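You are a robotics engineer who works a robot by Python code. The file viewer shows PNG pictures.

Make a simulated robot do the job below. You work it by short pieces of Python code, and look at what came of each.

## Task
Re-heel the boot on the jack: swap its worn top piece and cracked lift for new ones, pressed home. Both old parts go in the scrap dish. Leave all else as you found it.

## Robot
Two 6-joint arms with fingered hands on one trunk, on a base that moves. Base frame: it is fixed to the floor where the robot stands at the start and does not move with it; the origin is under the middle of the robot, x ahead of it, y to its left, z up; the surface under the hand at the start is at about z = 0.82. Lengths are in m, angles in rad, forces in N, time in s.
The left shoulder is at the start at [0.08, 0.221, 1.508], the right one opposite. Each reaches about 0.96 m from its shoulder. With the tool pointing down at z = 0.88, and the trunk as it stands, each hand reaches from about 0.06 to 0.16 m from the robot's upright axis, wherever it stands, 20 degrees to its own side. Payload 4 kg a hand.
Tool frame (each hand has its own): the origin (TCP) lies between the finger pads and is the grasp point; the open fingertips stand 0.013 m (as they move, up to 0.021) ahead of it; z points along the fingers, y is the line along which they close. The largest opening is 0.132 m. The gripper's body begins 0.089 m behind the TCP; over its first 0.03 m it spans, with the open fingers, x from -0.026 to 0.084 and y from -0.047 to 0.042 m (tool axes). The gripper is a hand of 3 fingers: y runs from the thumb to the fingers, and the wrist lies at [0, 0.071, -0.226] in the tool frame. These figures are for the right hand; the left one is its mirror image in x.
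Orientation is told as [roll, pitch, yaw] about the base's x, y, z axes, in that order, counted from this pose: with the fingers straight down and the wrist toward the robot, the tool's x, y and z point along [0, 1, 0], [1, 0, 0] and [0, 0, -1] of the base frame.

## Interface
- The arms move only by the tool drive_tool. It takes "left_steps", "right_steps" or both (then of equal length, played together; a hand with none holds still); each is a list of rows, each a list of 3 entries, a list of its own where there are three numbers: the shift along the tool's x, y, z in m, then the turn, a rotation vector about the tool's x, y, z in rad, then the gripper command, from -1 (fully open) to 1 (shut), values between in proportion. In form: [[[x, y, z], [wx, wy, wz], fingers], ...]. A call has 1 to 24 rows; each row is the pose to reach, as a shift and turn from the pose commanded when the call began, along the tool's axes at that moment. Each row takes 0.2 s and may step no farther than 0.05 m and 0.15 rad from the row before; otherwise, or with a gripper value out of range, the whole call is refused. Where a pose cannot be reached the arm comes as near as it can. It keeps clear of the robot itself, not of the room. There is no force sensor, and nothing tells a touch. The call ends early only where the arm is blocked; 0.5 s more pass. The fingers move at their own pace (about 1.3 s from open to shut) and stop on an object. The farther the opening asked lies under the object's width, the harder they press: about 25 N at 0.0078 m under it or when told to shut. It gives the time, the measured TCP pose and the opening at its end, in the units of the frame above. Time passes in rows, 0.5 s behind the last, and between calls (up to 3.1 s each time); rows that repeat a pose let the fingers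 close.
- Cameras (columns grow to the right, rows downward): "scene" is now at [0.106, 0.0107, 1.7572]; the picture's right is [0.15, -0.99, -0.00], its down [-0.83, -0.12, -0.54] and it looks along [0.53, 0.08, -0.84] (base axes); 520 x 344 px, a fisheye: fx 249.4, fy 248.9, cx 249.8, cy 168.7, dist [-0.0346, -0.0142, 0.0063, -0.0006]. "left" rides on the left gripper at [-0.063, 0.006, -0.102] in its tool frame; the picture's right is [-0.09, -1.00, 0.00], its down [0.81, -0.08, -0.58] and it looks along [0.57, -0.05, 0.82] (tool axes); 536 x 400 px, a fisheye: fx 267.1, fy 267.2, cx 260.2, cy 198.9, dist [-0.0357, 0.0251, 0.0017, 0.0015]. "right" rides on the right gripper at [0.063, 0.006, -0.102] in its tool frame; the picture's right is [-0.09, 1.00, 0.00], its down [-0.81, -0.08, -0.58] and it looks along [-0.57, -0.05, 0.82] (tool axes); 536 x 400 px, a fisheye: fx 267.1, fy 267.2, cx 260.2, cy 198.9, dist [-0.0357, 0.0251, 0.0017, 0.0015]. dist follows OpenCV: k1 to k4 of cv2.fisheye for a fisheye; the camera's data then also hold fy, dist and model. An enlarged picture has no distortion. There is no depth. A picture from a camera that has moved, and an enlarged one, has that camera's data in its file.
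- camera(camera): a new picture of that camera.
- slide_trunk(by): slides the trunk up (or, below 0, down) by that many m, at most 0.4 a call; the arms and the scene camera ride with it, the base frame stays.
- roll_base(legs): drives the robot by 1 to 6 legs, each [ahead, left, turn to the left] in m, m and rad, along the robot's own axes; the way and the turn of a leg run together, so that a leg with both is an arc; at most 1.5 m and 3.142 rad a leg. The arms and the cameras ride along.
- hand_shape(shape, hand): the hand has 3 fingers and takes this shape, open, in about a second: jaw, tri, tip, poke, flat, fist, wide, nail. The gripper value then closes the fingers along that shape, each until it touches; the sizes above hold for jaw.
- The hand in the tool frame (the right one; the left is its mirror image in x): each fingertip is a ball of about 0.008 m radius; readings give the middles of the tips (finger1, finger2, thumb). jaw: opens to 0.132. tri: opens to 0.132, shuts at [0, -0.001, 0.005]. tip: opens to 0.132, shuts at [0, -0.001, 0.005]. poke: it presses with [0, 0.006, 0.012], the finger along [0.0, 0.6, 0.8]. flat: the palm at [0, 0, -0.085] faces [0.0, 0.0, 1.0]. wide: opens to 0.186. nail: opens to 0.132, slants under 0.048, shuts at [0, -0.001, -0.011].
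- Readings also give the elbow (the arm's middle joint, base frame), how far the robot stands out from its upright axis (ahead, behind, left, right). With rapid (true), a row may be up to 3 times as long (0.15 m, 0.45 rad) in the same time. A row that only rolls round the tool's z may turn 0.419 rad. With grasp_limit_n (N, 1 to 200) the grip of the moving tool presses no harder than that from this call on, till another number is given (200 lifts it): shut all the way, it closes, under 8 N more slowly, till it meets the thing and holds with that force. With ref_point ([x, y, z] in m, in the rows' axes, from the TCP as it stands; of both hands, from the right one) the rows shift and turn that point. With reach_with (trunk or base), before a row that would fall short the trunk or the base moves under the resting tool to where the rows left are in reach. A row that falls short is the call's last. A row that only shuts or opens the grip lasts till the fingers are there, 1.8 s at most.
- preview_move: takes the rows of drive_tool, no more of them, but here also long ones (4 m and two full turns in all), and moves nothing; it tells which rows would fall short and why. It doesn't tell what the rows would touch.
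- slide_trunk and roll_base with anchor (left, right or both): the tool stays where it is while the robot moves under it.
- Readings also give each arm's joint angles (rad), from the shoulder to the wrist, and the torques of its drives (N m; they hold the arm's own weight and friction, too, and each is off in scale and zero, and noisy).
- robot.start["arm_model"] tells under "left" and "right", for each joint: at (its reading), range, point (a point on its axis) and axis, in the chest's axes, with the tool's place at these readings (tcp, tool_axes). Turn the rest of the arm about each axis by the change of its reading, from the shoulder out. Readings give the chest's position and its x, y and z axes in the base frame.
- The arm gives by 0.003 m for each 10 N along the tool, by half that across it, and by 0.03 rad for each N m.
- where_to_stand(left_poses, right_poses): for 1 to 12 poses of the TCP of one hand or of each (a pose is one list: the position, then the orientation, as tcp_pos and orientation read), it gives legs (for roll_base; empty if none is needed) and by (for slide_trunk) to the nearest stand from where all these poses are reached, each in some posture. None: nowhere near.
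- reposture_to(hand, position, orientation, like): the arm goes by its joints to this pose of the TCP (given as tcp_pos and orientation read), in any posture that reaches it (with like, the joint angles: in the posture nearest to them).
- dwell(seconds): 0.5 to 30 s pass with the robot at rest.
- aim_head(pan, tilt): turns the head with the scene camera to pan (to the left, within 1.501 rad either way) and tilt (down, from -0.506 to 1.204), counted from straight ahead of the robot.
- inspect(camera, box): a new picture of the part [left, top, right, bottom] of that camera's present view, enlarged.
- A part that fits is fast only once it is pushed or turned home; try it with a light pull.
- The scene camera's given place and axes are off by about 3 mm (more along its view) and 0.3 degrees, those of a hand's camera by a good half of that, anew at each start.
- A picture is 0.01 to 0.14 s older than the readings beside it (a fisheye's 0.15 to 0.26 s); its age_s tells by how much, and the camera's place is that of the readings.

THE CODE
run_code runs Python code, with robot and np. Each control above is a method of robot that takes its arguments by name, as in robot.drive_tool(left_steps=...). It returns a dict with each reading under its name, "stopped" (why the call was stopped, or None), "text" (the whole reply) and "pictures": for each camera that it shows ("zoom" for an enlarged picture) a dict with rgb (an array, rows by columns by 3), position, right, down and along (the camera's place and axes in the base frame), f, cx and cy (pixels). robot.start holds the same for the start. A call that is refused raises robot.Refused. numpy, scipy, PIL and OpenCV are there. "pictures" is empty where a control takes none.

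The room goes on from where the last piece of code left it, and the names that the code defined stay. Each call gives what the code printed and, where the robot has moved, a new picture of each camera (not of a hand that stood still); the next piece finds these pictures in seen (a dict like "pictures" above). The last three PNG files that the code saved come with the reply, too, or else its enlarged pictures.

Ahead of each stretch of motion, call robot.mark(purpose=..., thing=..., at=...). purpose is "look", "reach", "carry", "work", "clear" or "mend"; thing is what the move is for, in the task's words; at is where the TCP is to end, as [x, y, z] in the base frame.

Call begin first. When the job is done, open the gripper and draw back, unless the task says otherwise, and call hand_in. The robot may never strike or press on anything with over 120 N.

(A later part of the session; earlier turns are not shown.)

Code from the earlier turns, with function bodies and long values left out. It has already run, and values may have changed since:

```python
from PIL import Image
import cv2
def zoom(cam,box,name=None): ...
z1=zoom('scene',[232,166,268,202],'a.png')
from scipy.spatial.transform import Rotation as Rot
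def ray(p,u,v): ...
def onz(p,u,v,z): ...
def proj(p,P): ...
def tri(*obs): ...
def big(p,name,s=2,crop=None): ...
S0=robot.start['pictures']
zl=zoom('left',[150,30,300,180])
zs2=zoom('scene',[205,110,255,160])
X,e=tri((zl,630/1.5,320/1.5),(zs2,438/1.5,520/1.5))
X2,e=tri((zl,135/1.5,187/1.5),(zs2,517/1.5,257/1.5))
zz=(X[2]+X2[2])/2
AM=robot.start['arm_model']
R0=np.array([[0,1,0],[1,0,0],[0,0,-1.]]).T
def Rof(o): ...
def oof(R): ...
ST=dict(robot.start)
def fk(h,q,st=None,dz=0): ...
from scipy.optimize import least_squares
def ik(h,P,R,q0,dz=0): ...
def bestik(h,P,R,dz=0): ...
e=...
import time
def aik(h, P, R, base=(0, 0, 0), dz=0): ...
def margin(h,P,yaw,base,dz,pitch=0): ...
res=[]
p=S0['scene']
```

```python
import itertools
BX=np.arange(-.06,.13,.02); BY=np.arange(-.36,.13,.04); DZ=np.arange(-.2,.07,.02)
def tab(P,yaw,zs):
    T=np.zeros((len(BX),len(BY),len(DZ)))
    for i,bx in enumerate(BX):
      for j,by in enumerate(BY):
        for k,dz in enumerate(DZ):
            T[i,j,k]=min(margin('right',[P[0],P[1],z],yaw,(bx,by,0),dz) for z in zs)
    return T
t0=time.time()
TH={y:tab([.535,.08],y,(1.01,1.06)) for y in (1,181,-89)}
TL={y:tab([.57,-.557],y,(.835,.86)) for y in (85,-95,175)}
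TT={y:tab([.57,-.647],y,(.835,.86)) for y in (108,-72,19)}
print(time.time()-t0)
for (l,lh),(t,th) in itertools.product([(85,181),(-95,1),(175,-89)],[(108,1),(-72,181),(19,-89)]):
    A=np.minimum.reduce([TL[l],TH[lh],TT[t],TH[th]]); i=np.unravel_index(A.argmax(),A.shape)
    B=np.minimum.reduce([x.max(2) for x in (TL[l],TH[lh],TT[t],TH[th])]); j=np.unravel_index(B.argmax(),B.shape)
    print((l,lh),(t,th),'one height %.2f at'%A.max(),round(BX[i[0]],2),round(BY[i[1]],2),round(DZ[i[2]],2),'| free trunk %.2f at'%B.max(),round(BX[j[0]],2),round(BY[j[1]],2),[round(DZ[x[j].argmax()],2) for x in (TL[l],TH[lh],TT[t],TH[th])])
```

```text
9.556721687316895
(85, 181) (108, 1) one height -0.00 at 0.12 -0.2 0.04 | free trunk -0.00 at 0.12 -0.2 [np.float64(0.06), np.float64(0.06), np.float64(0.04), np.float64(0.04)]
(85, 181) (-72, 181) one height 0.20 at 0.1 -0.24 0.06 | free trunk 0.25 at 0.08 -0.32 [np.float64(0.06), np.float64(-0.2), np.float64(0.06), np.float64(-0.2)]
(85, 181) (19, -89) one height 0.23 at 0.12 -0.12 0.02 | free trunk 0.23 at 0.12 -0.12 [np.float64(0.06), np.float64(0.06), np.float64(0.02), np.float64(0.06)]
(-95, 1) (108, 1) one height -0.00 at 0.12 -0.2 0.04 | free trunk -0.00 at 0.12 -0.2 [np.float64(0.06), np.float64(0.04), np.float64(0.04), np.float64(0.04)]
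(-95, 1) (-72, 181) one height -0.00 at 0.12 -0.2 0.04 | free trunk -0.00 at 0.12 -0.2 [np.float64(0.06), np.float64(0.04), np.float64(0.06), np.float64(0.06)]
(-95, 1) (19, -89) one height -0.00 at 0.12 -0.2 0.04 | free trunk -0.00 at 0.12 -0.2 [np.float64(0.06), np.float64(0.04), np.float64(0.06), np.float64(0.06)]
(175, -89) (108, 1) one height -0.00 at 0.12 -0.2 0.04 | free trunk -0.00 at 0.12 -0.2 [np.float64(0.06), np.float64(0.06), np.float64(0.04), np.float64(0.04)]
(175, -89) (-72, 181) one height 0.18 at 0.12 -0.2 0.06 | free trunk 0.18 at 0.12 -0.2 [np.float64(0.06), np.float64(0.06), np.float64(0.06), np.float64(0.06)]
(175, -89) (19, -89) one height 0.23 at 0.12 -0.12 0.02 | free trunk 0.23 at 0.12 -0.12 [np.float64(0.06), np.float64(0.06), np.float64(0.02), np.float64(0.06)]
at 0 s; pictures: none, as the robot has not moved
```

```python
out={91:[],181:[]}
for bx in np.arange(.06,.17,.02):
  for by in np.arange(-.14,.07,.02):
    b=(bx,by,0)
    mr=[];ml={91:[],181:[]}
    for dz in DZ:
        mr.append(min([margin('right',[.535,.073,z],-89,b,dz) for z in (1.01,1.07)]+[margin('right',[.563,-.557,z],175,b,dz) for z in (.835,.87)]+[margin('right',[.573,-.644,z],19,b,dz) for z in (.835,.87)]))
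        md=max(margin('left',[.865,.243,.845],y,b,dz,pt) for y in (150,-165) for pt in (0,-.15))
        for yh in ml: ml[yh].append(min(md,margin('left',[.535,.073,1.06],yh,b,dz)))
    for yh in ml:
        a=np.minimum(mr,ml[yh]); k=a.argmax()
        out[yh].append((float(round(a[k],2)),float(round(bx,2)),float(round(by,2)),float(round(DZ[k],2)),'free',float(round(max(mr),2)),float(round(DZ[np.argmax(mr)],2)),float(round(max(ml[yh]),2)),float(round(DZ[np.argmax(ml[yh])],2))))
for yh in out:
    out[yh].sort(reverse=True); print(yh); [print(o) for o in out[yh][:10]]
```

```text
91
(0.12, 0.16, -0.02, -0.0, 'free', 0.24, -0.02, 0.17, 0.02)
(0.12, 0.16, -0.04, 0.02, 'free', 0.25, -0.0, 0.13, 0.02)
(0.1, 0.16, 0.0, -0.02, 'free', 0.21, -0.04, 0.2, 0.02)
(0.09, 0.16, -0.06, 0.02, 'free', 0.22, 0.02, 0.09, 0.02)
(0.08, 0.16, 0.02, -0.04, 'free', 0.16, -0.04, 0.21, 0.02)
(0.08, 0.14, -0.04, -0.0, 'free', 0.21, -0.02, 0.08, -0.0)
(0.06, 0.16, 0.04, -0.06, 'free', 0.11, -0.06, 0.22, -0.0)
(0.06, 0.14, -0.02, -0.02, 'free', 0.2, -0.04, 0.11, -0.0)
(0.05, 0.16, -0.08, 0.02, 'free', 0.23, 0.02, 0.05, 0.02)
(0.05, 0.14, 0.0, -0.04, 'free', 0.16, -0.06, 0.15, -0.0)
181
(0.18, 0.16, -0.06, 0.02, 'free', 0.22, 0.02, 0.18, 0.02)
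(0.17, 0.14, -0.06, -0.0, 'free', 0.23, -0.0, 0.17, -0.0)
(0.16, 0.16, 0.02, -0.04, 'free', 0.16, -0.04, 0.23, -0.0)
(0.16, 0.16, 0.0, -0.02, 'free', 0.21, -0.04, 0.22, 0.02)
(0.16, 0.14, 0.0, -0.04, 'free', 0.16, -0.06, 0.21, -0.02)
(0.16, 0.14, -0.04, -0.02, 'free', 0.21, -0.02, 0.18, -0.0)
(0.16, 0.12, -0.02, -0.06, 'free', 0.16, -0.06, 0.19, -0.04)
(0.16, 0.12, -0.04, -0.04, 'free', 0.17, -0.04, 0.16, -0.04)
(0.15, 0.16, -0.04, -0.0, 'free', 0.25, -0.0, 0.2, 0.02)
(0.15, 0.14, -0.02, -0.02, 'free', 0.2, -0.04, 0.19, -0.0)
at 0 s; pictures: none, as the robot has not moved
```

```python
CMD={}
def upd(r):
    global ST
    for k,v in r.items():
        if k not in('pictures',): ST[k]=v
    return r
def pose(h): return np.array(ST[h+'_tcp_pos']),Rof(ST[h+'_orientation'])
def show(r,h=None):
    print('stopped:',r.get('stopped'))
    for hh in ([h] if h else ['left','right']):
        print(hh,'pos',ST[hh+'_tcp_pos'],'ori',ST[hh+'_orientation'],'gap',ST[hh+'_finger_gap'],'\n  tips',ST[hh+'_fingertips'],'\n  q',ST[hh+'_joint angles'],'tau',ST[hh+'_joint torques'])
    print('base',ST['robot x, y, heading'],'chest',ST['chest position'],'clock',ST['clock'])
robot.mark(purpose='reach',thing='worn top piece',at=[0.535,0.073,1.09])
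r=upd(robot.roll_base(legs=[[0.14,-0.06,0]])); show(r); print(r['text'])
```

```text
stopped: None
left pos [0.8645, 0.1617, 0.9882] ori [-0.001, -0.5, 0.002] gap 0.1317 
  tips [[-0.0119, 0.0745, 0.0047], [0.0115, 0.0739, 0.0047], [0.0003, -0.0755, 0.0038]] 
  q [0.0, 0.637, 0.0, 1.025, 0.0, -1.857, 0.0] tau [-0.89, 20.87, 1.22, 7.15, 0.01, 0.28, 0.34]
right pos [0.8041, -0.2063, 0.9854] ori [0.001, 0.003, 0.001] gap 0.1318 
  tips [[0.0119, 0.0738, 0.0049], [-0.0116, 0.0727, 0.006], [-0.0008, -0.0743, 0.0039]] 
  q [-0.11, 1.007, 0.0, 0.298, 0.077, -1.998, 0.117] tau [0.39, 32.39, -0.41, 7.7, -0.05, -0.21, 0.13]
base [0.138, -0.0575, -0.001] chest [0.1424, -0.0596, 1.5074] clock 2.5
clock: 2.5
left_tcp_pos: [0.8645, 0.1617, 0.9882]
left_orientation: [-0.001, -0.5, 0.002]
left_finger_gap: 0.1317
left_shape: jaw
left_fingertips: [[-0.0119, 0.0745, 0.0047], [0.0115, 0.0739, 0.0047], [0.0003, -0.0755, 0.0038]]
left_joint angles: [0.0, 0.637, 0.0, 1.025, 0.0, -1.857, 0.0]
left_joint torques: [-0.89, 20.87, 1.22, 7.15, 0.01, 0.28, 0.34]
left_elbow: [0.4716, 0.1602, 1.2278]
right_tcp_pos: [0.8041, -0.2063, 0.9854]
right_orientation: [0.001, 0.003, 0.001]
right_finger_gap: 0.1318
right_shape: jaw
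right_fingertips: [[0.0119, 0.0738, 0.0049], [-0.0116, 0.0727, 0.006], [-0.0008, -0.0743, 0.0039]]
right_joint angles: [-0.11, 1.007, 0.0, 0.298, 0.077, -1.998, 0.117]
right_joint torques: [0.39, 32.39, -0.41, 7.7, -0.05, -0.21, 0.13]
right_elbow: [0.5544, -0.2444, 1.3398]
trunk travel left (down, up): [-0.76, 0.08]
robot x, y, heading: [0.138, -0.0575, -0.001]
stands out: [0.806, 0.29, 0.293, 0.299]
chest position: [0.1424, -0.0596, 1.5074]
chest axes: [[1.0, 0.0014, -0.0032], [-0.0014, 1.0, -0.0004], [0.0032, 0.0004, 1.0]]
head pan, tilt: [0.148, 0.997]
at 2 s; pictures: scene, right, left
```

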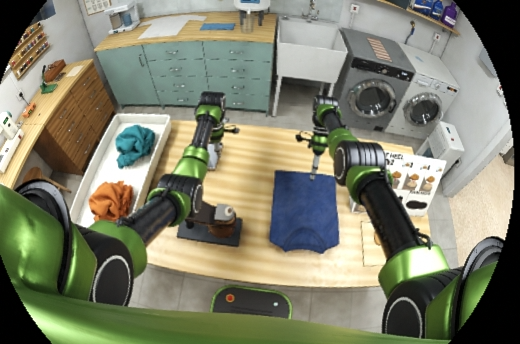

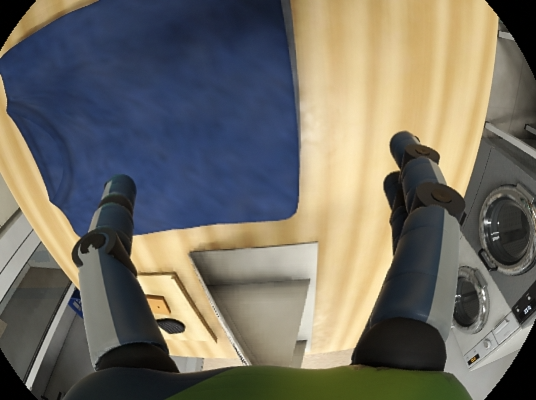

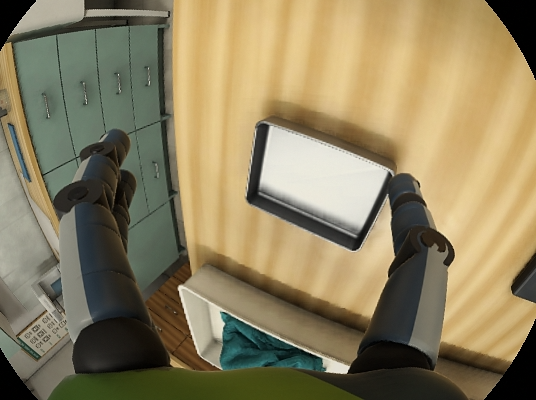

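```python
z4=zoom('scene',[207,196,243,232]); big(z4,'a.png',2)
zl3=zoom('left',[235,100,405,270]); big(zl3,'b.png',1.5)
print({a:b for a,b in z4.items() if a!='rgb'})
```

```text
{'position': array([ 0.2426, -0.0494,  1.7573]), 'right': array([ 0.1492, -0.9888, -0.0001]), 'down': array([-0.8321, -0.1255, -0.5402]), 'along': array([ 0.5341,  0.0807, -0.8415]), 'f': 1939.8, 'cx': 459.3, 'cy': -102.6, 'age_s': 0.165}
at 2 s; pictures: a.png, b.png
```

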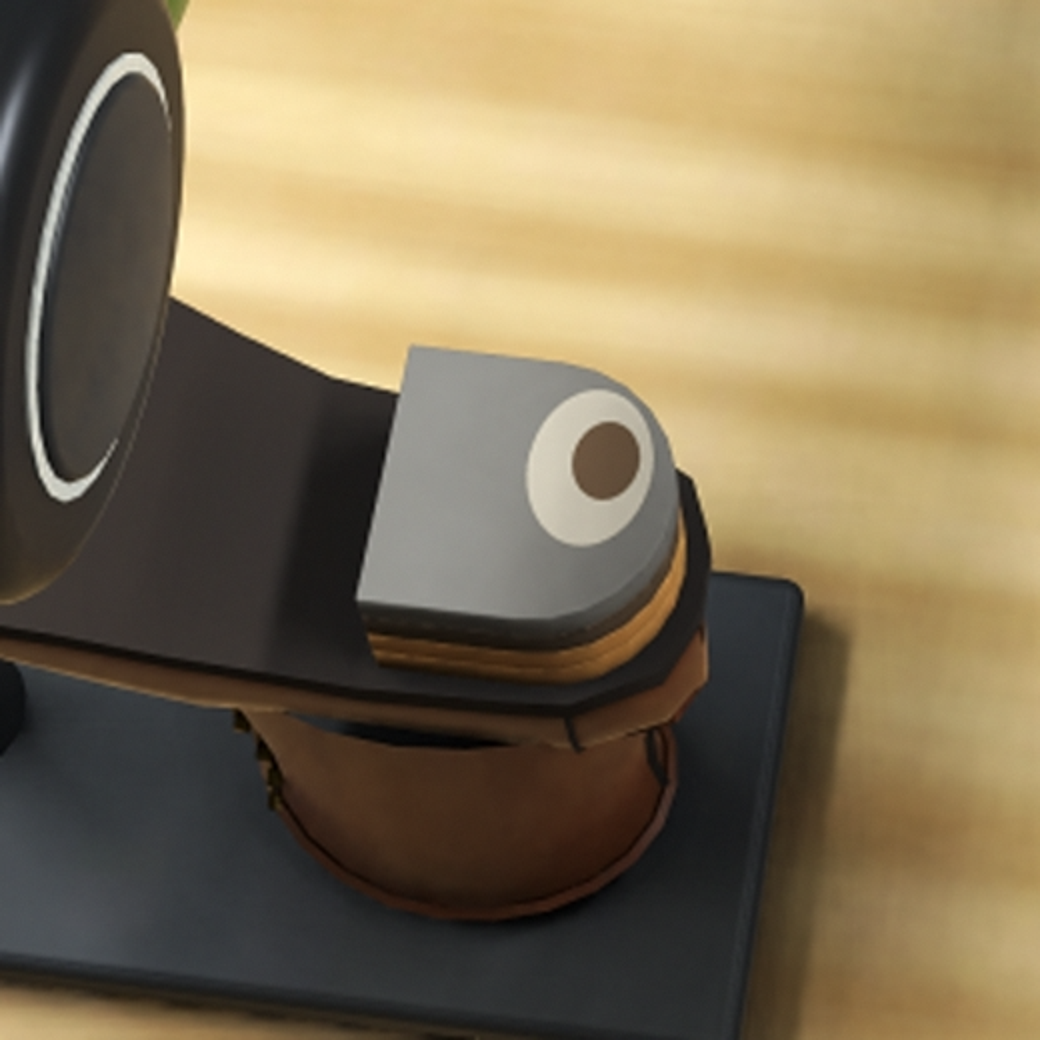

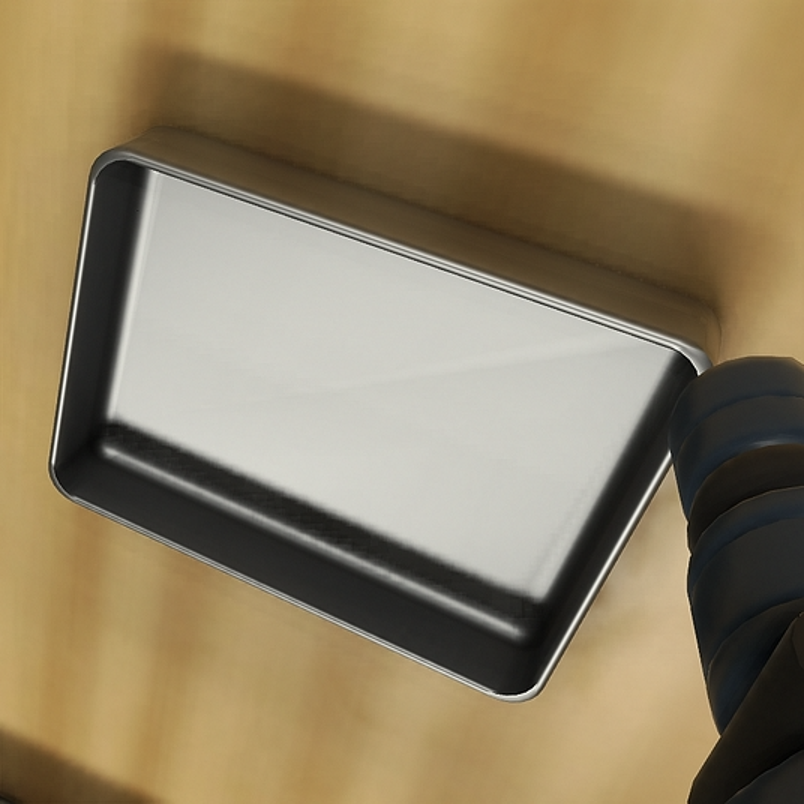

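```python
for a,b in [((407,310),(411,346)),((371,525),(357,598)),((592,406),(606,460))]:
    print(tri((z1,a[0]/2,a[1]/2),(z4,b[0]/2,b[1]/2)), onz(z4,b[0]/2,b[1]/2,1.02))
for a,b in [((135,187),(100,158)),((630,320),(700,352)),((568,745),(527,699)),((166,588),(56,487))]:
    print('dish',tri((zl,a[0]/1.5,a[1]/1.5),(zl3,b[0]/1.5,b[1]/1.5)))
from scipy.spatial.transform import Slerp
from scipy.interpolate import CubicSpline, PchipInterpolator
def gv(gap): return float(np.clip(1-2*gap/0.132,-1,1))
def Rz(yaw,pitch=0,roll=0): return Rot.from_euler('y',pitch).as_matrix()@Rot.from_euler('x',roll).as_matrix()@Rof([0,0,np.radians(yaw)])
def cur(h):
    if h not in CMD: CMD[h]=pose(h)
    return CMD[h]
def mkrows(h,poses,gs):
    P0,Rc=cur(h); rows=[]; prev=np.zeros(3)
    for (P,R),g in zip(poses,gs):
        w=Rot.from_matrix(Rc.T@R).as_rotvec(); n=np.linalg.norm(w)
        if n>1e-6:
            w2=w*(n-2*np.pi)/n
            if np.linalg.norm(w2-prev)<np.linalg.norm(w-prev): w=w2
        prev=w
        rows.append([[float(x) for x in Rc.T@(P-P0)],[float(x) for x in w],float(g)])
    return rows
def sample(fn,ds=0.045,da=0.14,nmin=1,ease=True):
    # fn(s)->(P,R), s in 0..1 ; rows evenly timed with soft start and stop
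    ss=np.linspace(0,1,301); ps=[fn(s) for s in ss]
    c=[max(np.linalg.norm(b[0]-a[0])/ds,Rot.from_matrix(a[1].T@b[1]).magnitude()/da) for a,b in zip(ps,ps[1:])]
    L=np.r_[0,np.cumsum(c)]; tot=L[-1]
    if ease and tot>1.5:
        n=max(nmin,int(np.ceil(tot+1.1))); w=np.ones(n); w[0]=.55; w[-1]=.35
    else:
        n=max(nmin,int(np.ceil(tot)),1); w=np.ones(n)
    u=np.cumsum(w)/w.sum()*tot
    return [fn(float(np.interp(x,L,ss))) for x in u[:-1]]+[fn(1.0)]
def path(keys):
    # keys: list of (s,[x,y,z],yaw_deg,pitch,roll)
    s=[k[0] for k in keys]; V=np.array([list(k[1])+[k[2],k[3] if len(k)>3 else 0,k[4] if len(k)>4 else 0] for k in keys],float)
    f=PchipInterpolator(s,V)
    def fn(t):
        v=f(t); return v[:3],Rz(v[3],v[4],v[5])
    return fn
def basenow():
    c=ST['chest position']; return (c[0]-0.0058,c[1],0),c[2]-1.5081
def check(h,poses):
    b,dz=basenow()
    for P,R in poses:
        q,s=aik(h,P,R,b,dz); print(P.round(3),None if q is None else q.round(2),round(s,3))
P,R=pose('left')
fn=path([(0,P,0,-.5),(.25,[.80,.145,1.045],-45,-.62),(.5,[.70,.115,1.08],-90,-.4),(.75,[.60,.09,1.085],-135,-.12),(1,[.535,.077,1.075],-178.7,0)])
ps=sample(fn,da=0.148); print(len(ps)); check('left',ps)
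gs=np.linspace(-1,gv(.078),len(ps)+1)[1:]
rows=mkrows('left',ps,gs)
print(robot.preview_move(left_steps=rows[:24])['text'])
```

```text
(array([0.5581, 0.1034, 1.0261]), [0.0003, 0.0003]) [0.5609 0.105  1.02  ]
(array([0.5041, 0.1025, 1.024 ]), [0.0003, 0.0003]) [0.5057 0.1036 1.02  ]
(array([0.5396, 0.0592, 1.0258]), [0.0002, 0.0002]) [0.5421 0.0602 1.02  ]
dish (array([0.9394, 0.1856, 0.8485]), [0.0014, 0.0014])
dish (array([0.7981, 0.1932, 0.8473]), [0.0002, 0.0002])
dish (array([0.801 , 0.2935, 0.8524]), [0.0, 0.0])
dish (array([0.9443, 0.289 , 0.8499]), [0.0, 0.0])
23
[0.86  0.161 0.995] [-0.01  0.6   0.    1.1  -0.05 -1.88 -0.06] 0.07
[0.85  0.158 1.006] [-0.03  0.54  0.    1.23 -0.14 -1.9  -0.18] 0.092
[0.839 0.155 1.017] [-0.06  0.48  0.    1.35 -0.24 -1.91 -0.31] 0.113
[0.826 0.152 1.028] [-0.08  0.43  0.    1.45 -0.34 -1.91 -0.44] 0.133
[0.813 0.148 1.037] [-0.11  0.38  0.    1.54 -0.43 -1.91 -0.57] 0.152
[0.798 0.144 1.046] [-0.14  0.34  0.    1.62 -0.52 -1.9  -0.7 ] 0.171
[0.782 0.14  1.054] [-0.17  0.3   0.    1.69 -0.6  -1.89 -0.84] 0.189
[0.764 0.134 1.062] [-0.2   0.26  0.    1.76 -0.67 -1.89 -0.98] 0.206
[0.745 0.128 1.069] [-0.22  0.24  0.    1.82 -0.73 -1.89 -1.13] 0.222
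[0.726 0.123 1.075] [-0.25  0.21  0.    1.88 -0.78 -1.89 -1.28] 0.237
[0.708 0.117 1.079] [-0.28  0.18  0.    1.94 -0.81 -1.87 -1.43] 0.252
[0.69  0.112 1.081] [-0.3   0.14  0.    1.99 -0.83 -1.84 -1.57] 0.266
[0.671 0.107 1.082] [-0.32  0.11  0.    2.04 -0.83 -1.82 -1.7 ] 0.28
[0.653 0.103 1.083] [-0.34  0.08  0.    2.09 -0.81 -1.8  -1.84] 0.294
[0.635 0.098 1.084] [-0.36  0.05  0.    2.14 -0.78 -1.78 -1.97] 0.308
[0.617 0.094 1.085] [-0.37  0.01  0.    2.18 -0.74 -1.76 -2.1 ] 0.322
[0.602 0.09  1.085] [-0.38 -0.02  0.    2.23 -0.69 -1.73 -2.22] 0.336
[0.587 0.087 1.085] [-0.38 -0.06  0.    2.27 -0.62 -1.69 -2.33] 0.349
[0.573 0.084 1.084] [-0.38 -0.09  0.    2.31 -0.55 -1.66 -2.45] 0.361
[0.561 0.082 1.082] [-0.37 -0.13  0.    2.35 -0.46 -1.62 -2.57] 0.372
[0.549 0.079 1.079] [-0.36 -0.16  0.    2.38 -0.37 -1.59 -2.69] 0.381
[0.538 0.078 1.076] [-0.34 -0.2   0.    2.4  -0.26 -1.55 -2.81] 0.389
[0.535 0.077 1.075] [-0.34 -0.21  0.    2.41 -0.23 -1.54 -2.85] 0.392
every row is in reach
left fingertips at the last pose, as now bent (base frame): [[0.46, 0.087, 1.07], [0.461, 0.063, 1.07], [0.61, 0.078, 1.071]]
at 2 s; pictures: scene
```

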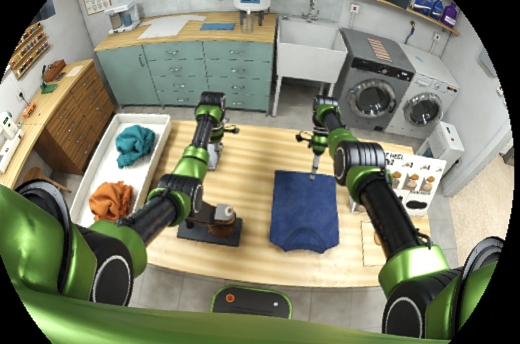

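```python
GRIP={'left':-1,'right':-1}
def run(h,ps,gs,**kw):
    if np.isscalar(gs): gs=[gs]*len(ps)
    r=None
    for i in range(0,len(ps),24):
        rows=mkrows(h,ps[i:i+24],gs[i:i+24])
        r=upd(robot.drive_tool(**{h+'_steps':rows},**kw))
        CMD[h]=ps[i:i+24][-1]; GRIP[h]=gs[i:i+24][-1]
        if r.get('stopped'):
            print('STOPPED',r['stopped']); print(r['text']); CMD.pop(h); break
    return r
def err(h):
    P,R=pose(h); Pc,Rc=cur(h); print(h,'measured-commanded',((P-Pc)*1000).round(1),'mm',Rot.from_matrix(R@Rc.T).as_rotvec().round(4))
robot.mark(purpose='reach',thing='worn top piece',at=[0.535,0.077,1.075])
r=run('left',ps,gs); show(r,'left'); err('left'); print(r['text'][-400:])
```

```text
stopped: None
left pos [0.534, 0.0759, 1.0747] ori [-0.001, 0.003, -3.118] gap 0.0778 
  tips [[-0.0118, 0.0474, 0.0059], [0.0122, 0.0469, 0.0047], [-0.0001, -0.0482, 0.0038]] 
  q [-0.344, -0.215, 0.0, 2.409, -0.234, -1.527, -2.848] tau [-0.59, 4.41, 1.27, 7.24, -0.24, 0.73, 0.41]
base [0.138, -0.0575, -0.001] chest [0.1406, -0.0604, 1.5072] clock 8.3
left measured-commanded [-1.  -1.1 -0.3] mm [ 0.0011 -0.003   0.0009]
 -0.29, 0.19]
right_elbow: [0.5542, -0.2423, 1.3374]
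left joints allow a turn about the tool's z of: [0.0, -0.873]
trunk travel left (down, up): [-0.76, 0.08]
robot x, y, heading: [0.138, -0.0575, -0.001]
stands out: [0.795, 0.29, 0.313, 0.3]
chest position: [0.1406, -0.0604, 1.5072]
chest axes: [[1.0, 0.0014, -0.0026], [-0.0014, 1.0, -0.0001], [0.0026, 0.0001, 1.0]]
head pan, tilt: [0.148, 0.997]
at 8 s; pictures: scene, left
```

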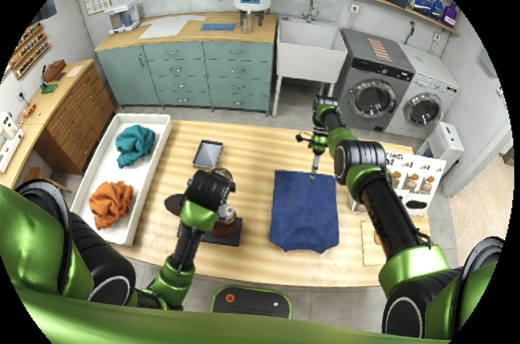

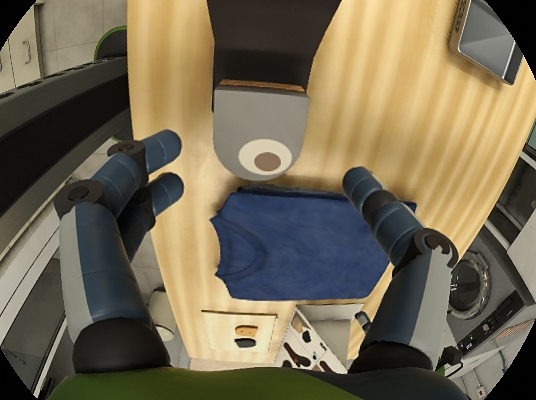

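```python
z5=zoom('left',[200,68,320,188]); big(z5,'a.png',2)
print({a:b for a,b in z5.items() if a!='rgb'})
z5b=zoom('left',[205,68,265,128]); big(z5b,'b.png',2)
z6=zoom('scene',[207,196,243,232]); big(z6,'c.png',1.5)
```

```text
{'position': array([0.5264, 0.1383, 1.1771]), 'right': array([0.9934, 0.1149, 0.0019]), 'down': array([ 0.0931, -0.8136,  0.574 ]), 'along': array([ 0.0675, -0.57  , -0.8188]), 'f': 1053.9, 'cx': 268.9, 'cy': 578.8, 'age_s': 0.17}
at 8 s; pictures: a.png, b.png, c.png
```

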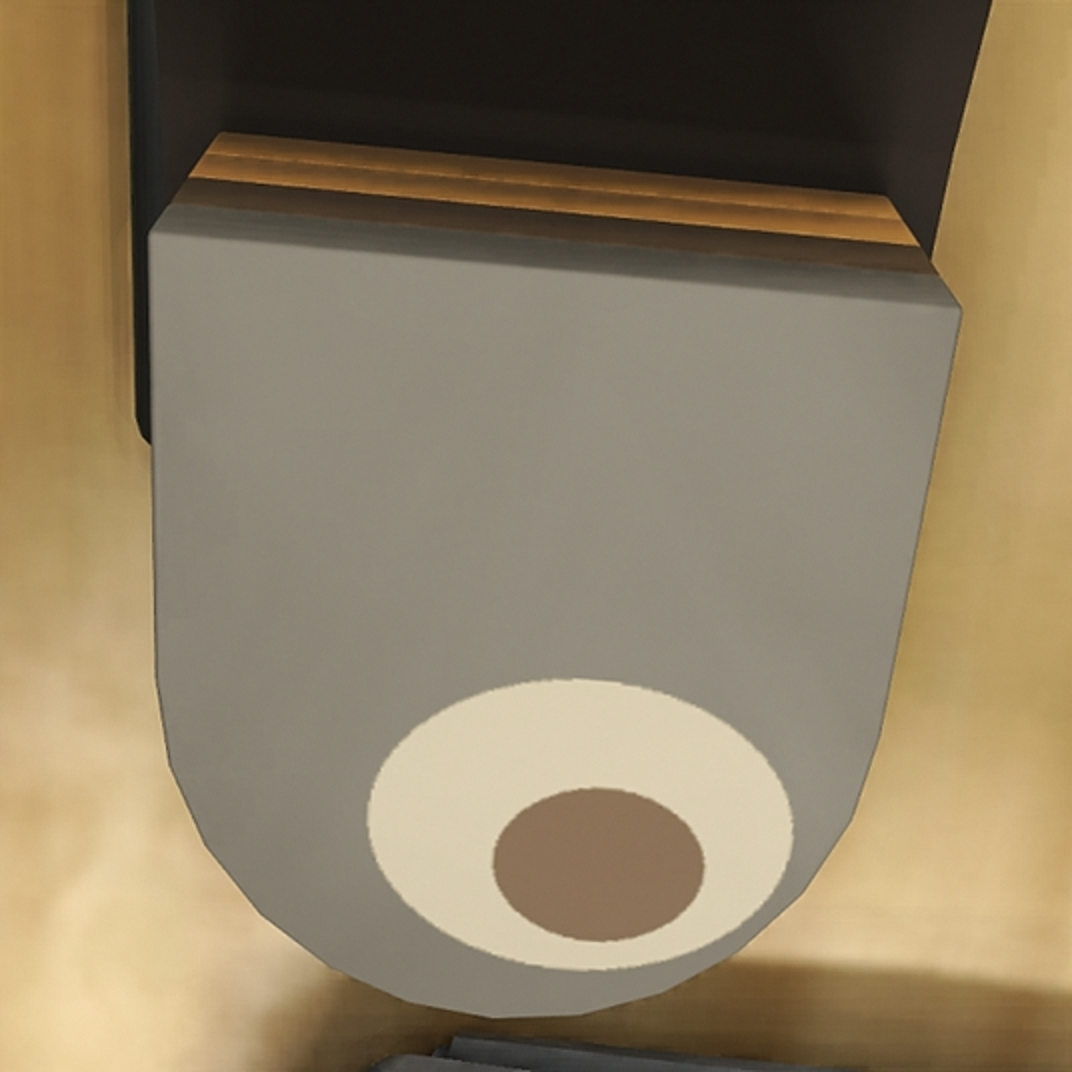

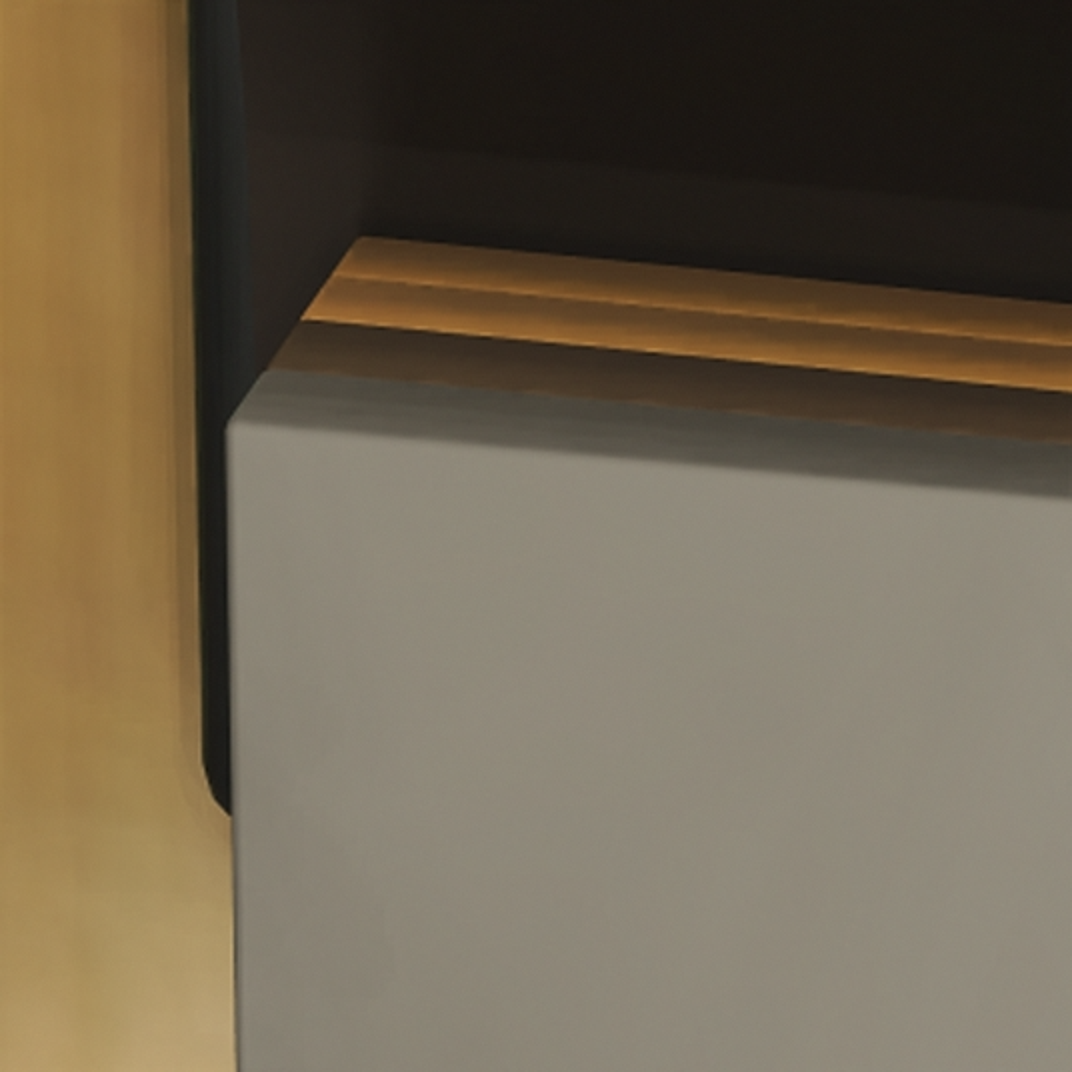

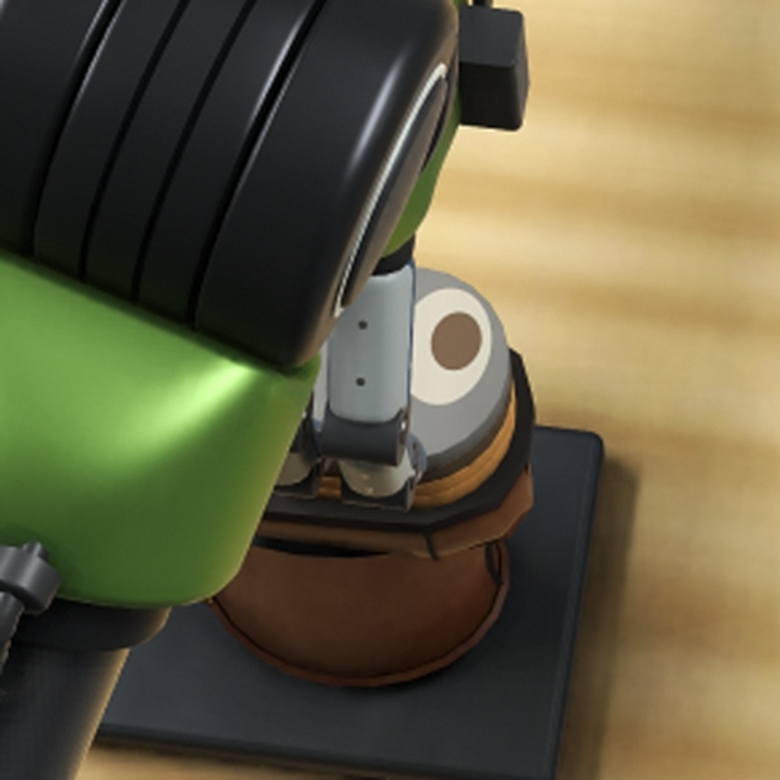

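```python
for a,b,c in [((407,310),(411,346),(962,309)),((371,525),(357,598),(149,236)),((592,406),(606,460),(599,863))]:
    print(tri((z4,b[0]/2,b[1]/2),(z5,c[0]/2,c[1]/2)),tri((z1,a[0]/2,a[1]/2),(z5,c[0]/2,c[1]/2)))
print('width by scene')
for z in (1.016,1.02,1.024):
    A=onz(z5,149/2,236/2,z);B=onz(z5,962/2,309/2,z);C=onz(z5,540/2,1017/2,z)
    ws=np.linalg.norm(onz(z4,411/2,346/2,z)-onz(z4,357/2,598/2,z))
    print(z,A,B,C,'w',np.linalg.norm(A-B),'scene w',ws,'L',np.linalg.norm((A+B)/2-C),'yaw',np.degrees(np.arctan2(*(B-A)[[1,0]])))
z=1.02;A=onz(z5,149/2,236/2,z);B=onz(z5,962/2,309/2,z)
for (u,v),(u2,v2) in [((170,205),(939,276)),((188,178),(920,247)),((204,154),(903,220)),((220,132),(885,195))]:
    for (uu,vv),Q in (((u,v),A),((u2,v2),B)):
        o,d=ray(z5,uu/2,vv/2); t=(Q[:2]-o[:2])@d[:2]/(d[:2]@d[:2]); print((o+t*d),end=' ')
    print()
# outline
for u,v in [(157,680),(169,764),(206,845),(262,913),(330,968),(410,1003),(497,1018),(583,1014),(665,992),(740,950),(805,890),(853,818),(880,740)]:
    print(((onz(z5,u/2,v/2,z)-(A+B)/2)*1000)[:2].round(1),end=' ')
# fingertips drawn into the picture
pl=robot.camera(camera='left')['pictures']['left']
P,R=pose('left'); im=cv2.resize(pl['rgb'],None,fx=2,fy=2,interpolation=cv2.INTER_CUBIC)
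for t in ST['left_fingertips']:
    X=P+R@np.array(t); uv=proj(pl,X); rr=.008/np.linalg.norm(X-pl['position'])*pl['f']
    cv2.circle(im,(int(uv[0]*2),int(uv[1]*2)),int(rr*2),(255,0,0),1)
Image.fromarray(im).save('a.png')
```

```text
(array([0.5611, 0.1052, 1.019 ]), [0.0001, 0.0001]) (array([0.5616, 0.1046, 1.0191]), [0.0008, 0.0008])
(array([0.5043, 0.1037, 1.0225]), [0.0008, 0.0008]) (array([0.5042, 0.1033, 1.0225]), [0.0011, 0.0011])
(array([0.541, 0.06 , 1.022]), [0.0003, 0.0003]) (array([0.5412, 0.0596, 1.022 ]), [0.0006, 0.0006])
width by scene
1.016 [0.5028 0.1029 1.016 ] [0.5617 0.1046 1.016 ] [0.5381 0.0414 1.016 ] w 0.05887517118742437 scene w 0.05543667139062474 L 0.0626317820213808 yaw 1.7338622484530442
1.02 [0.5034 0.1037 1.02  ] [0.5608 0.1055 1.02  ] [0.5378 0.0438 1.02  ] w 0.0574133419835156 scene w 0.055137539209911796 L 0.06107667880545575 yaw 1.733862248453066
1.024 [0.504  0.1046 1.024 ] [0.5599 0.1063 1.024 ] [0.5375 0.0462 1.024 ] w 0.05595151277960694 scene w 0.054838407029198746 L 0.059521575589530744 yaw 1.7338622484530573
[0.5034 0.1037 1.0095] [0.5608 0.1054 1.0098] 
[0.5034 0.1038 0.9993] [0.5608 0.1055 1.0001] 
[0.5033 0.1038 0.9894] [0.5609 0.1055 0.9902] 
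[0.5034 0.1038 0.979 ] [0.5609 0.1055 0.9797] 
[-27.7 -33.6] [-26.7 -40.6] [-23.6 -47.5] [-18.7 -53.3] [-12.7 -58. ] [ -5.6 -60.7] [  2.  -61.3] [  9.4 -60.1] [ 16.1 -57.1] [ 21.9 -52.3] [ 26.3 -46. ] [ 28.9 -39. ] [ 29.7 -32.1]
at 8 s; pictures: a.png
```

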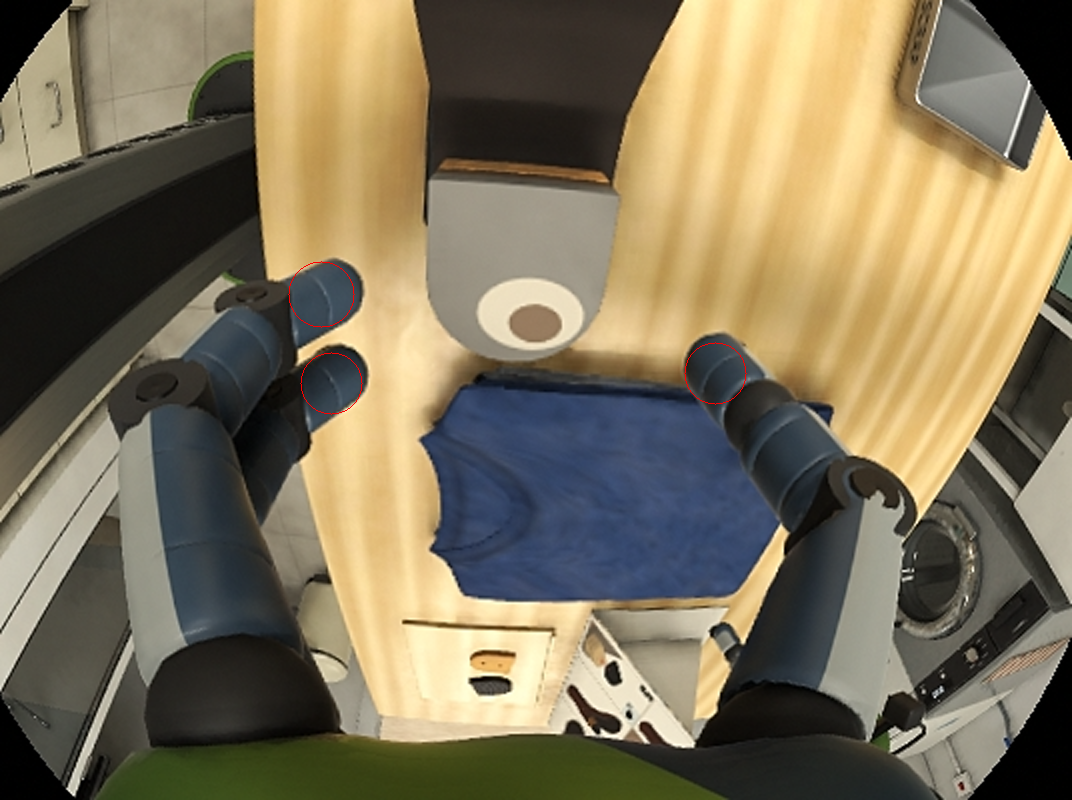

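```python
def line(h,P1,R1=None,ds=0.03,da=0.14,nmin=1):
    P0,Rc=cur(h); R1=Rc if R1 is None else R1; P1=np.array(P1,float)
    w=Rot.from_matrix(R1@Rc.T).as_rotvec()
    return sample(lambda s:(P0+s*(P1-P0),Rot.from_rotvec(w*s).as_matrix()@Rc),ds,da,nmin)
def fix(h,P,R=None):
    # command that takes out the present offset between reading and command
    Pm,Rm=pose(h); Pc,Rc=cur(h)
    return np.array(P)+(Pc-Pm),(None if R is None else R@Rm.T@Rc)
robot.mark(purpose='reach',thing='worn top piece',at=[0.533,0.078,1.024])
Pt,_=fix('left',[0.5328,0.078,1.0245])
ps=line('left',Pt,Rz(-178.4),ds=0.018)
r=run('left',ps,list(np.linspace(gv(.078),gv(.068),len(ps)+1)[1:])); show(r,'left'); err('left')
z7=zoom('left',[170,85,350,265]); big(z7,'a.png',2)
z8=zoom('scene',[207,196,243,232]); big(z8,'b.png',1.5)
```

```text
stopped: None
left pos [0.534, 0.0801, 1.0257] ori [-0.002, -0.002, -3.11] gap 0.0678 
  tips [[-0.0115, 0.0413, 0.004], [0.0121, 0.0423, 0.0051], [-0.0001, -0.0429, 0.0039]] 
  q [-0.333, -0.281, 0.0, 2.304, -0.237, -1.365, -2.81] tau [-0.78, 3.61, 1.3, 7.15, -0.29, 0.84, 0.45]
base [0.138, -0.0575, -0.001] chest [0.1406, -0.0604, 1.5072] clock 9.6
left measured-commanded [0.2 1.  0.9] mm [0.0019 0.0021 0.0037]
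at 10 s; pictures: scene, left, a.png, b.png
```

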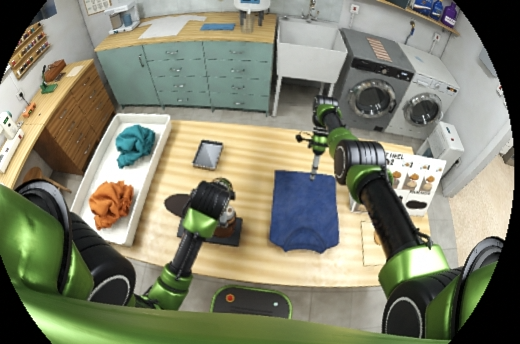

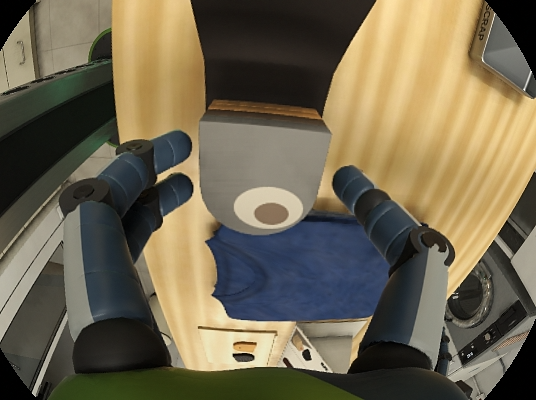

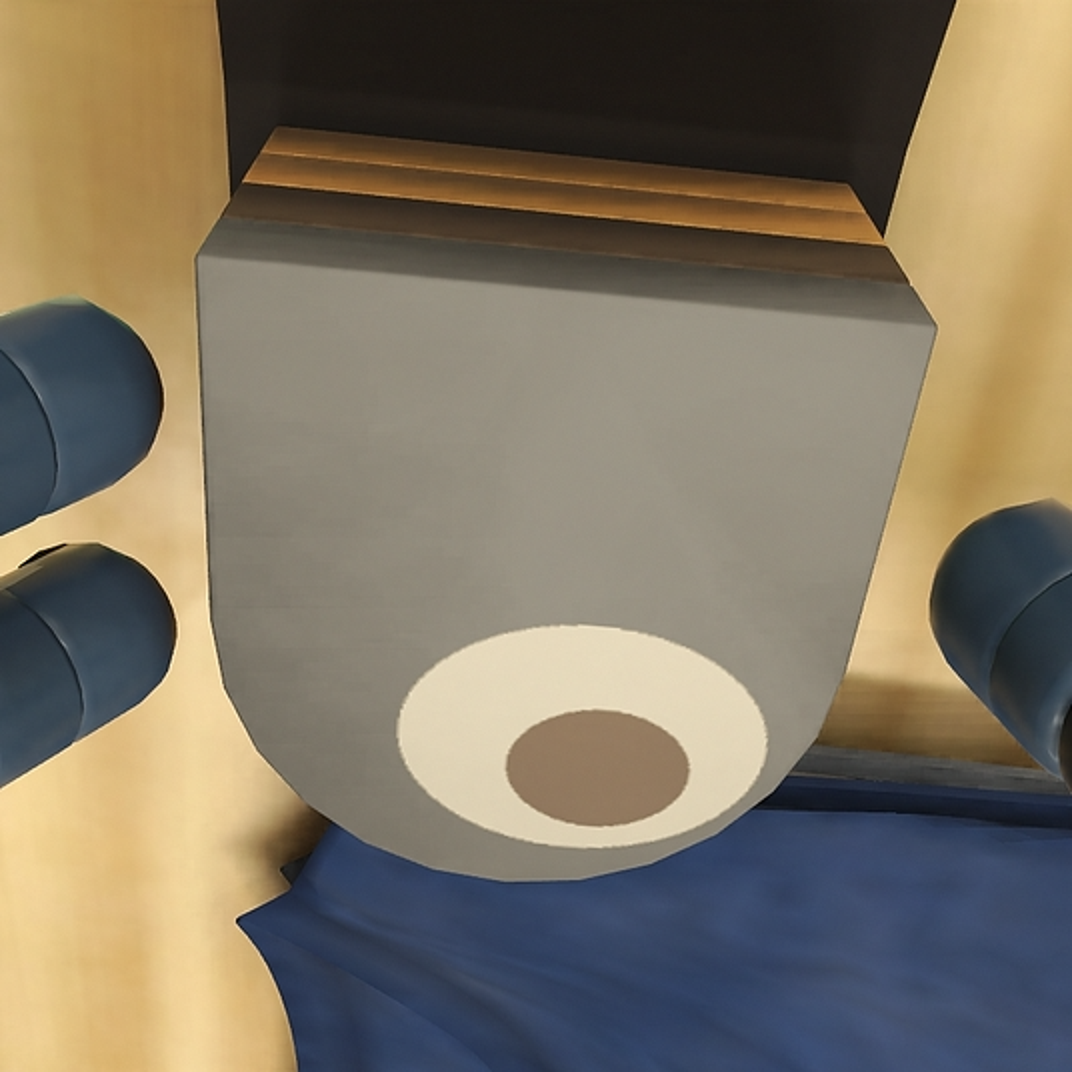

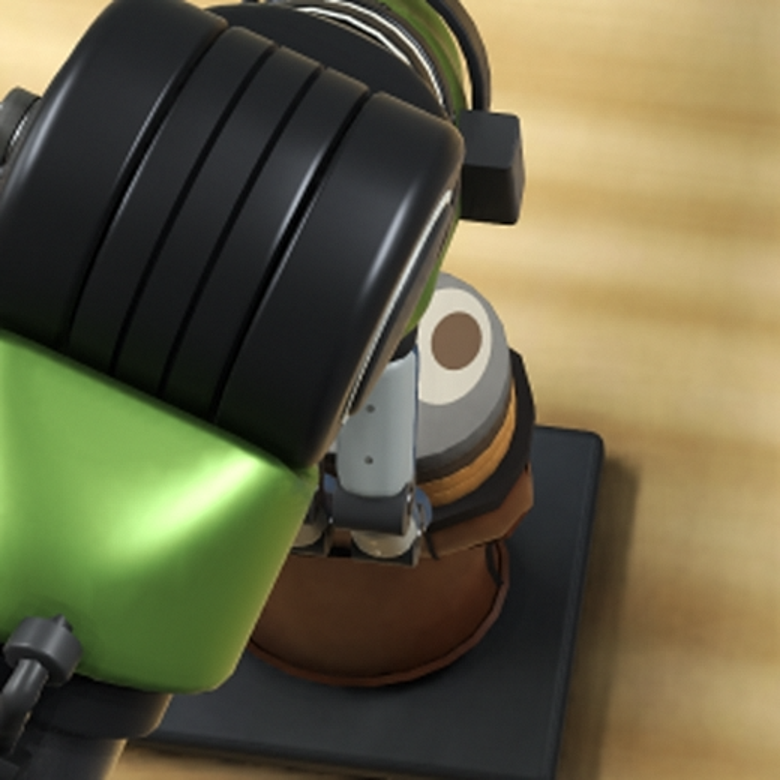

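```python
for z in (1.018,1.020,1.022,1.024,1.026):
    A=onz(z5,149/2,236/2,z);B=onz(z5,962/2,309/2,z)
    A2=onz(z7,196/2,256/2,z);B2=onz(z7,938/2,328/2,z)
    print(z,round(np.linalg.norm(A-B),4),round(np.linalg.norm(A2-B2),4),(A+B)/2,(A2+B2)/2,onz(z5,599/2,863/2,z),onz(z7,598/2,767/2,z),np.degrees(np.arctan2(*(B2-A2)[[1,0]])))
P,R=pose('left')
print([ (P+R@np.array(t)) for t in ST['left_fingertips']])
```

```text
1.018 0.0581 0.059 [0.5322 0.1042 1.018 ] [0.5324 0.1037 1.018 ] [0.5411 0.0581 1.018 ] [0.5415 0.0568 1.018 ] 1.5253727669476627
1.02 0.0574 0.0579 [0.5321 0.1046 1.02  ] [0.5323 0.1044 1.02  ] [0.541  0.0591 1.02  ] [0.5412 0.0584 1.02  ] 1.525372766947684
1.022 0.0567 0.0569 [0.5321 0.105  1.022 ] [0.5322 0.1051 1.022 ] [0.5408 0.0602 1.022 ] [0.5409 0.0599 1.022 ] 1.5253727669476753
1.024 0.056 0.0558 [0.532  0.1055 1.024 ] [0.532  0.1058 1.024 ] [0.5406 0.0612 1.024 ] [0.5406 0.0615 1.024 ] 1.5253727669476838
1.026 0.0552 0.0547 [0.5319 0.1059 1.026 ] [0.5319 0.1065 1.026 ] [0.5404 0.0622 1.026 ] [0.5403 0.063  1.026 ] 1.5253727669476747
[array([0.4923, 0.0903, 1.0218]), array([0.4921, 0.0667, 1.0207]), array([0.5769, 0.0816, 1.0217])]
at 10 s; pictures: none, as the robot has not moved
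```

```python
Pc,Rc=cur('left'); Pg=Pc+[-0.0012,-0.001,-0.002]
r=run('left',[(Pg,Rc),(Pg,Rc),(Pg,Rc)],[gv(.066),1,1]); show(r,'left'); err('left')
z9=zoom('left',[170,85,350,265]); big(z9,'a.png',1.5)
if 0.05<ST['left_finger_gap']<0.06:
    robot.mark(purpose='work',thing='worn top piece',at=list(map(float,Pg+[0,0,.035])))
    r=run('left',[(Pg+[0,0,d],Rc) for d in (.003,.007,.011,.016,.022,.029,.035)],1); show(r,'left'); err('left')
    z10=zoom('left',[170,60,350,240]); big(z10,'b.png',2)
```

```text
stopped: None
left pos [0.5319, 0.0782, 1.0221] ori [-0.002, -0.002, -3.11] gap 0.0503 
  tips [[-0.0114, 0.0342, 0.0051], [0.0114, 0.0328, 0.0054], [0.0, -0.0333, 0.0023]] 
  q [-0.34, -0.286, 0.0, 2.3, -0.243, -1.358, -2.801] tau [-0.91, 3.55, 1.06, 7.97, -0.29, 0.7, 0.42]
base [0.138, -0.0575, -0.001] chest [0.1409, -0.0603, 1.5071] clock 11.2
left measured-commanded [-0.7  0.1 -0.7] mm [0.0019 0.0021 0.0037]
stopped: None
left pos [0.5326, 0.0772, 1.0579] ori [-0.001, -0.001, -3.111] gap 0.0504 
  tips [[-0.0114, 0.0342, 0.0051], [0.0114, 0.0328, 0.0054], [0.0, -0.0333, 0.0023]] 
  q [-0.344, -0.244, 0.0, 2.377, -0.239, -1.471, -2.827] tau [-0.36, 5.4, 1.04, 7.65, -0.16, 0.75, 0.4]
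base [0.138, -0.0575, -0.001] chest [0.1407, -0.0604, 1.5072] clock 13.0
left measured-commanded [-0.  -0.9  0.1] mm [0.001  0.001  0.0027]
at 13 s; pictures: scene, left, a.png, b.png
```

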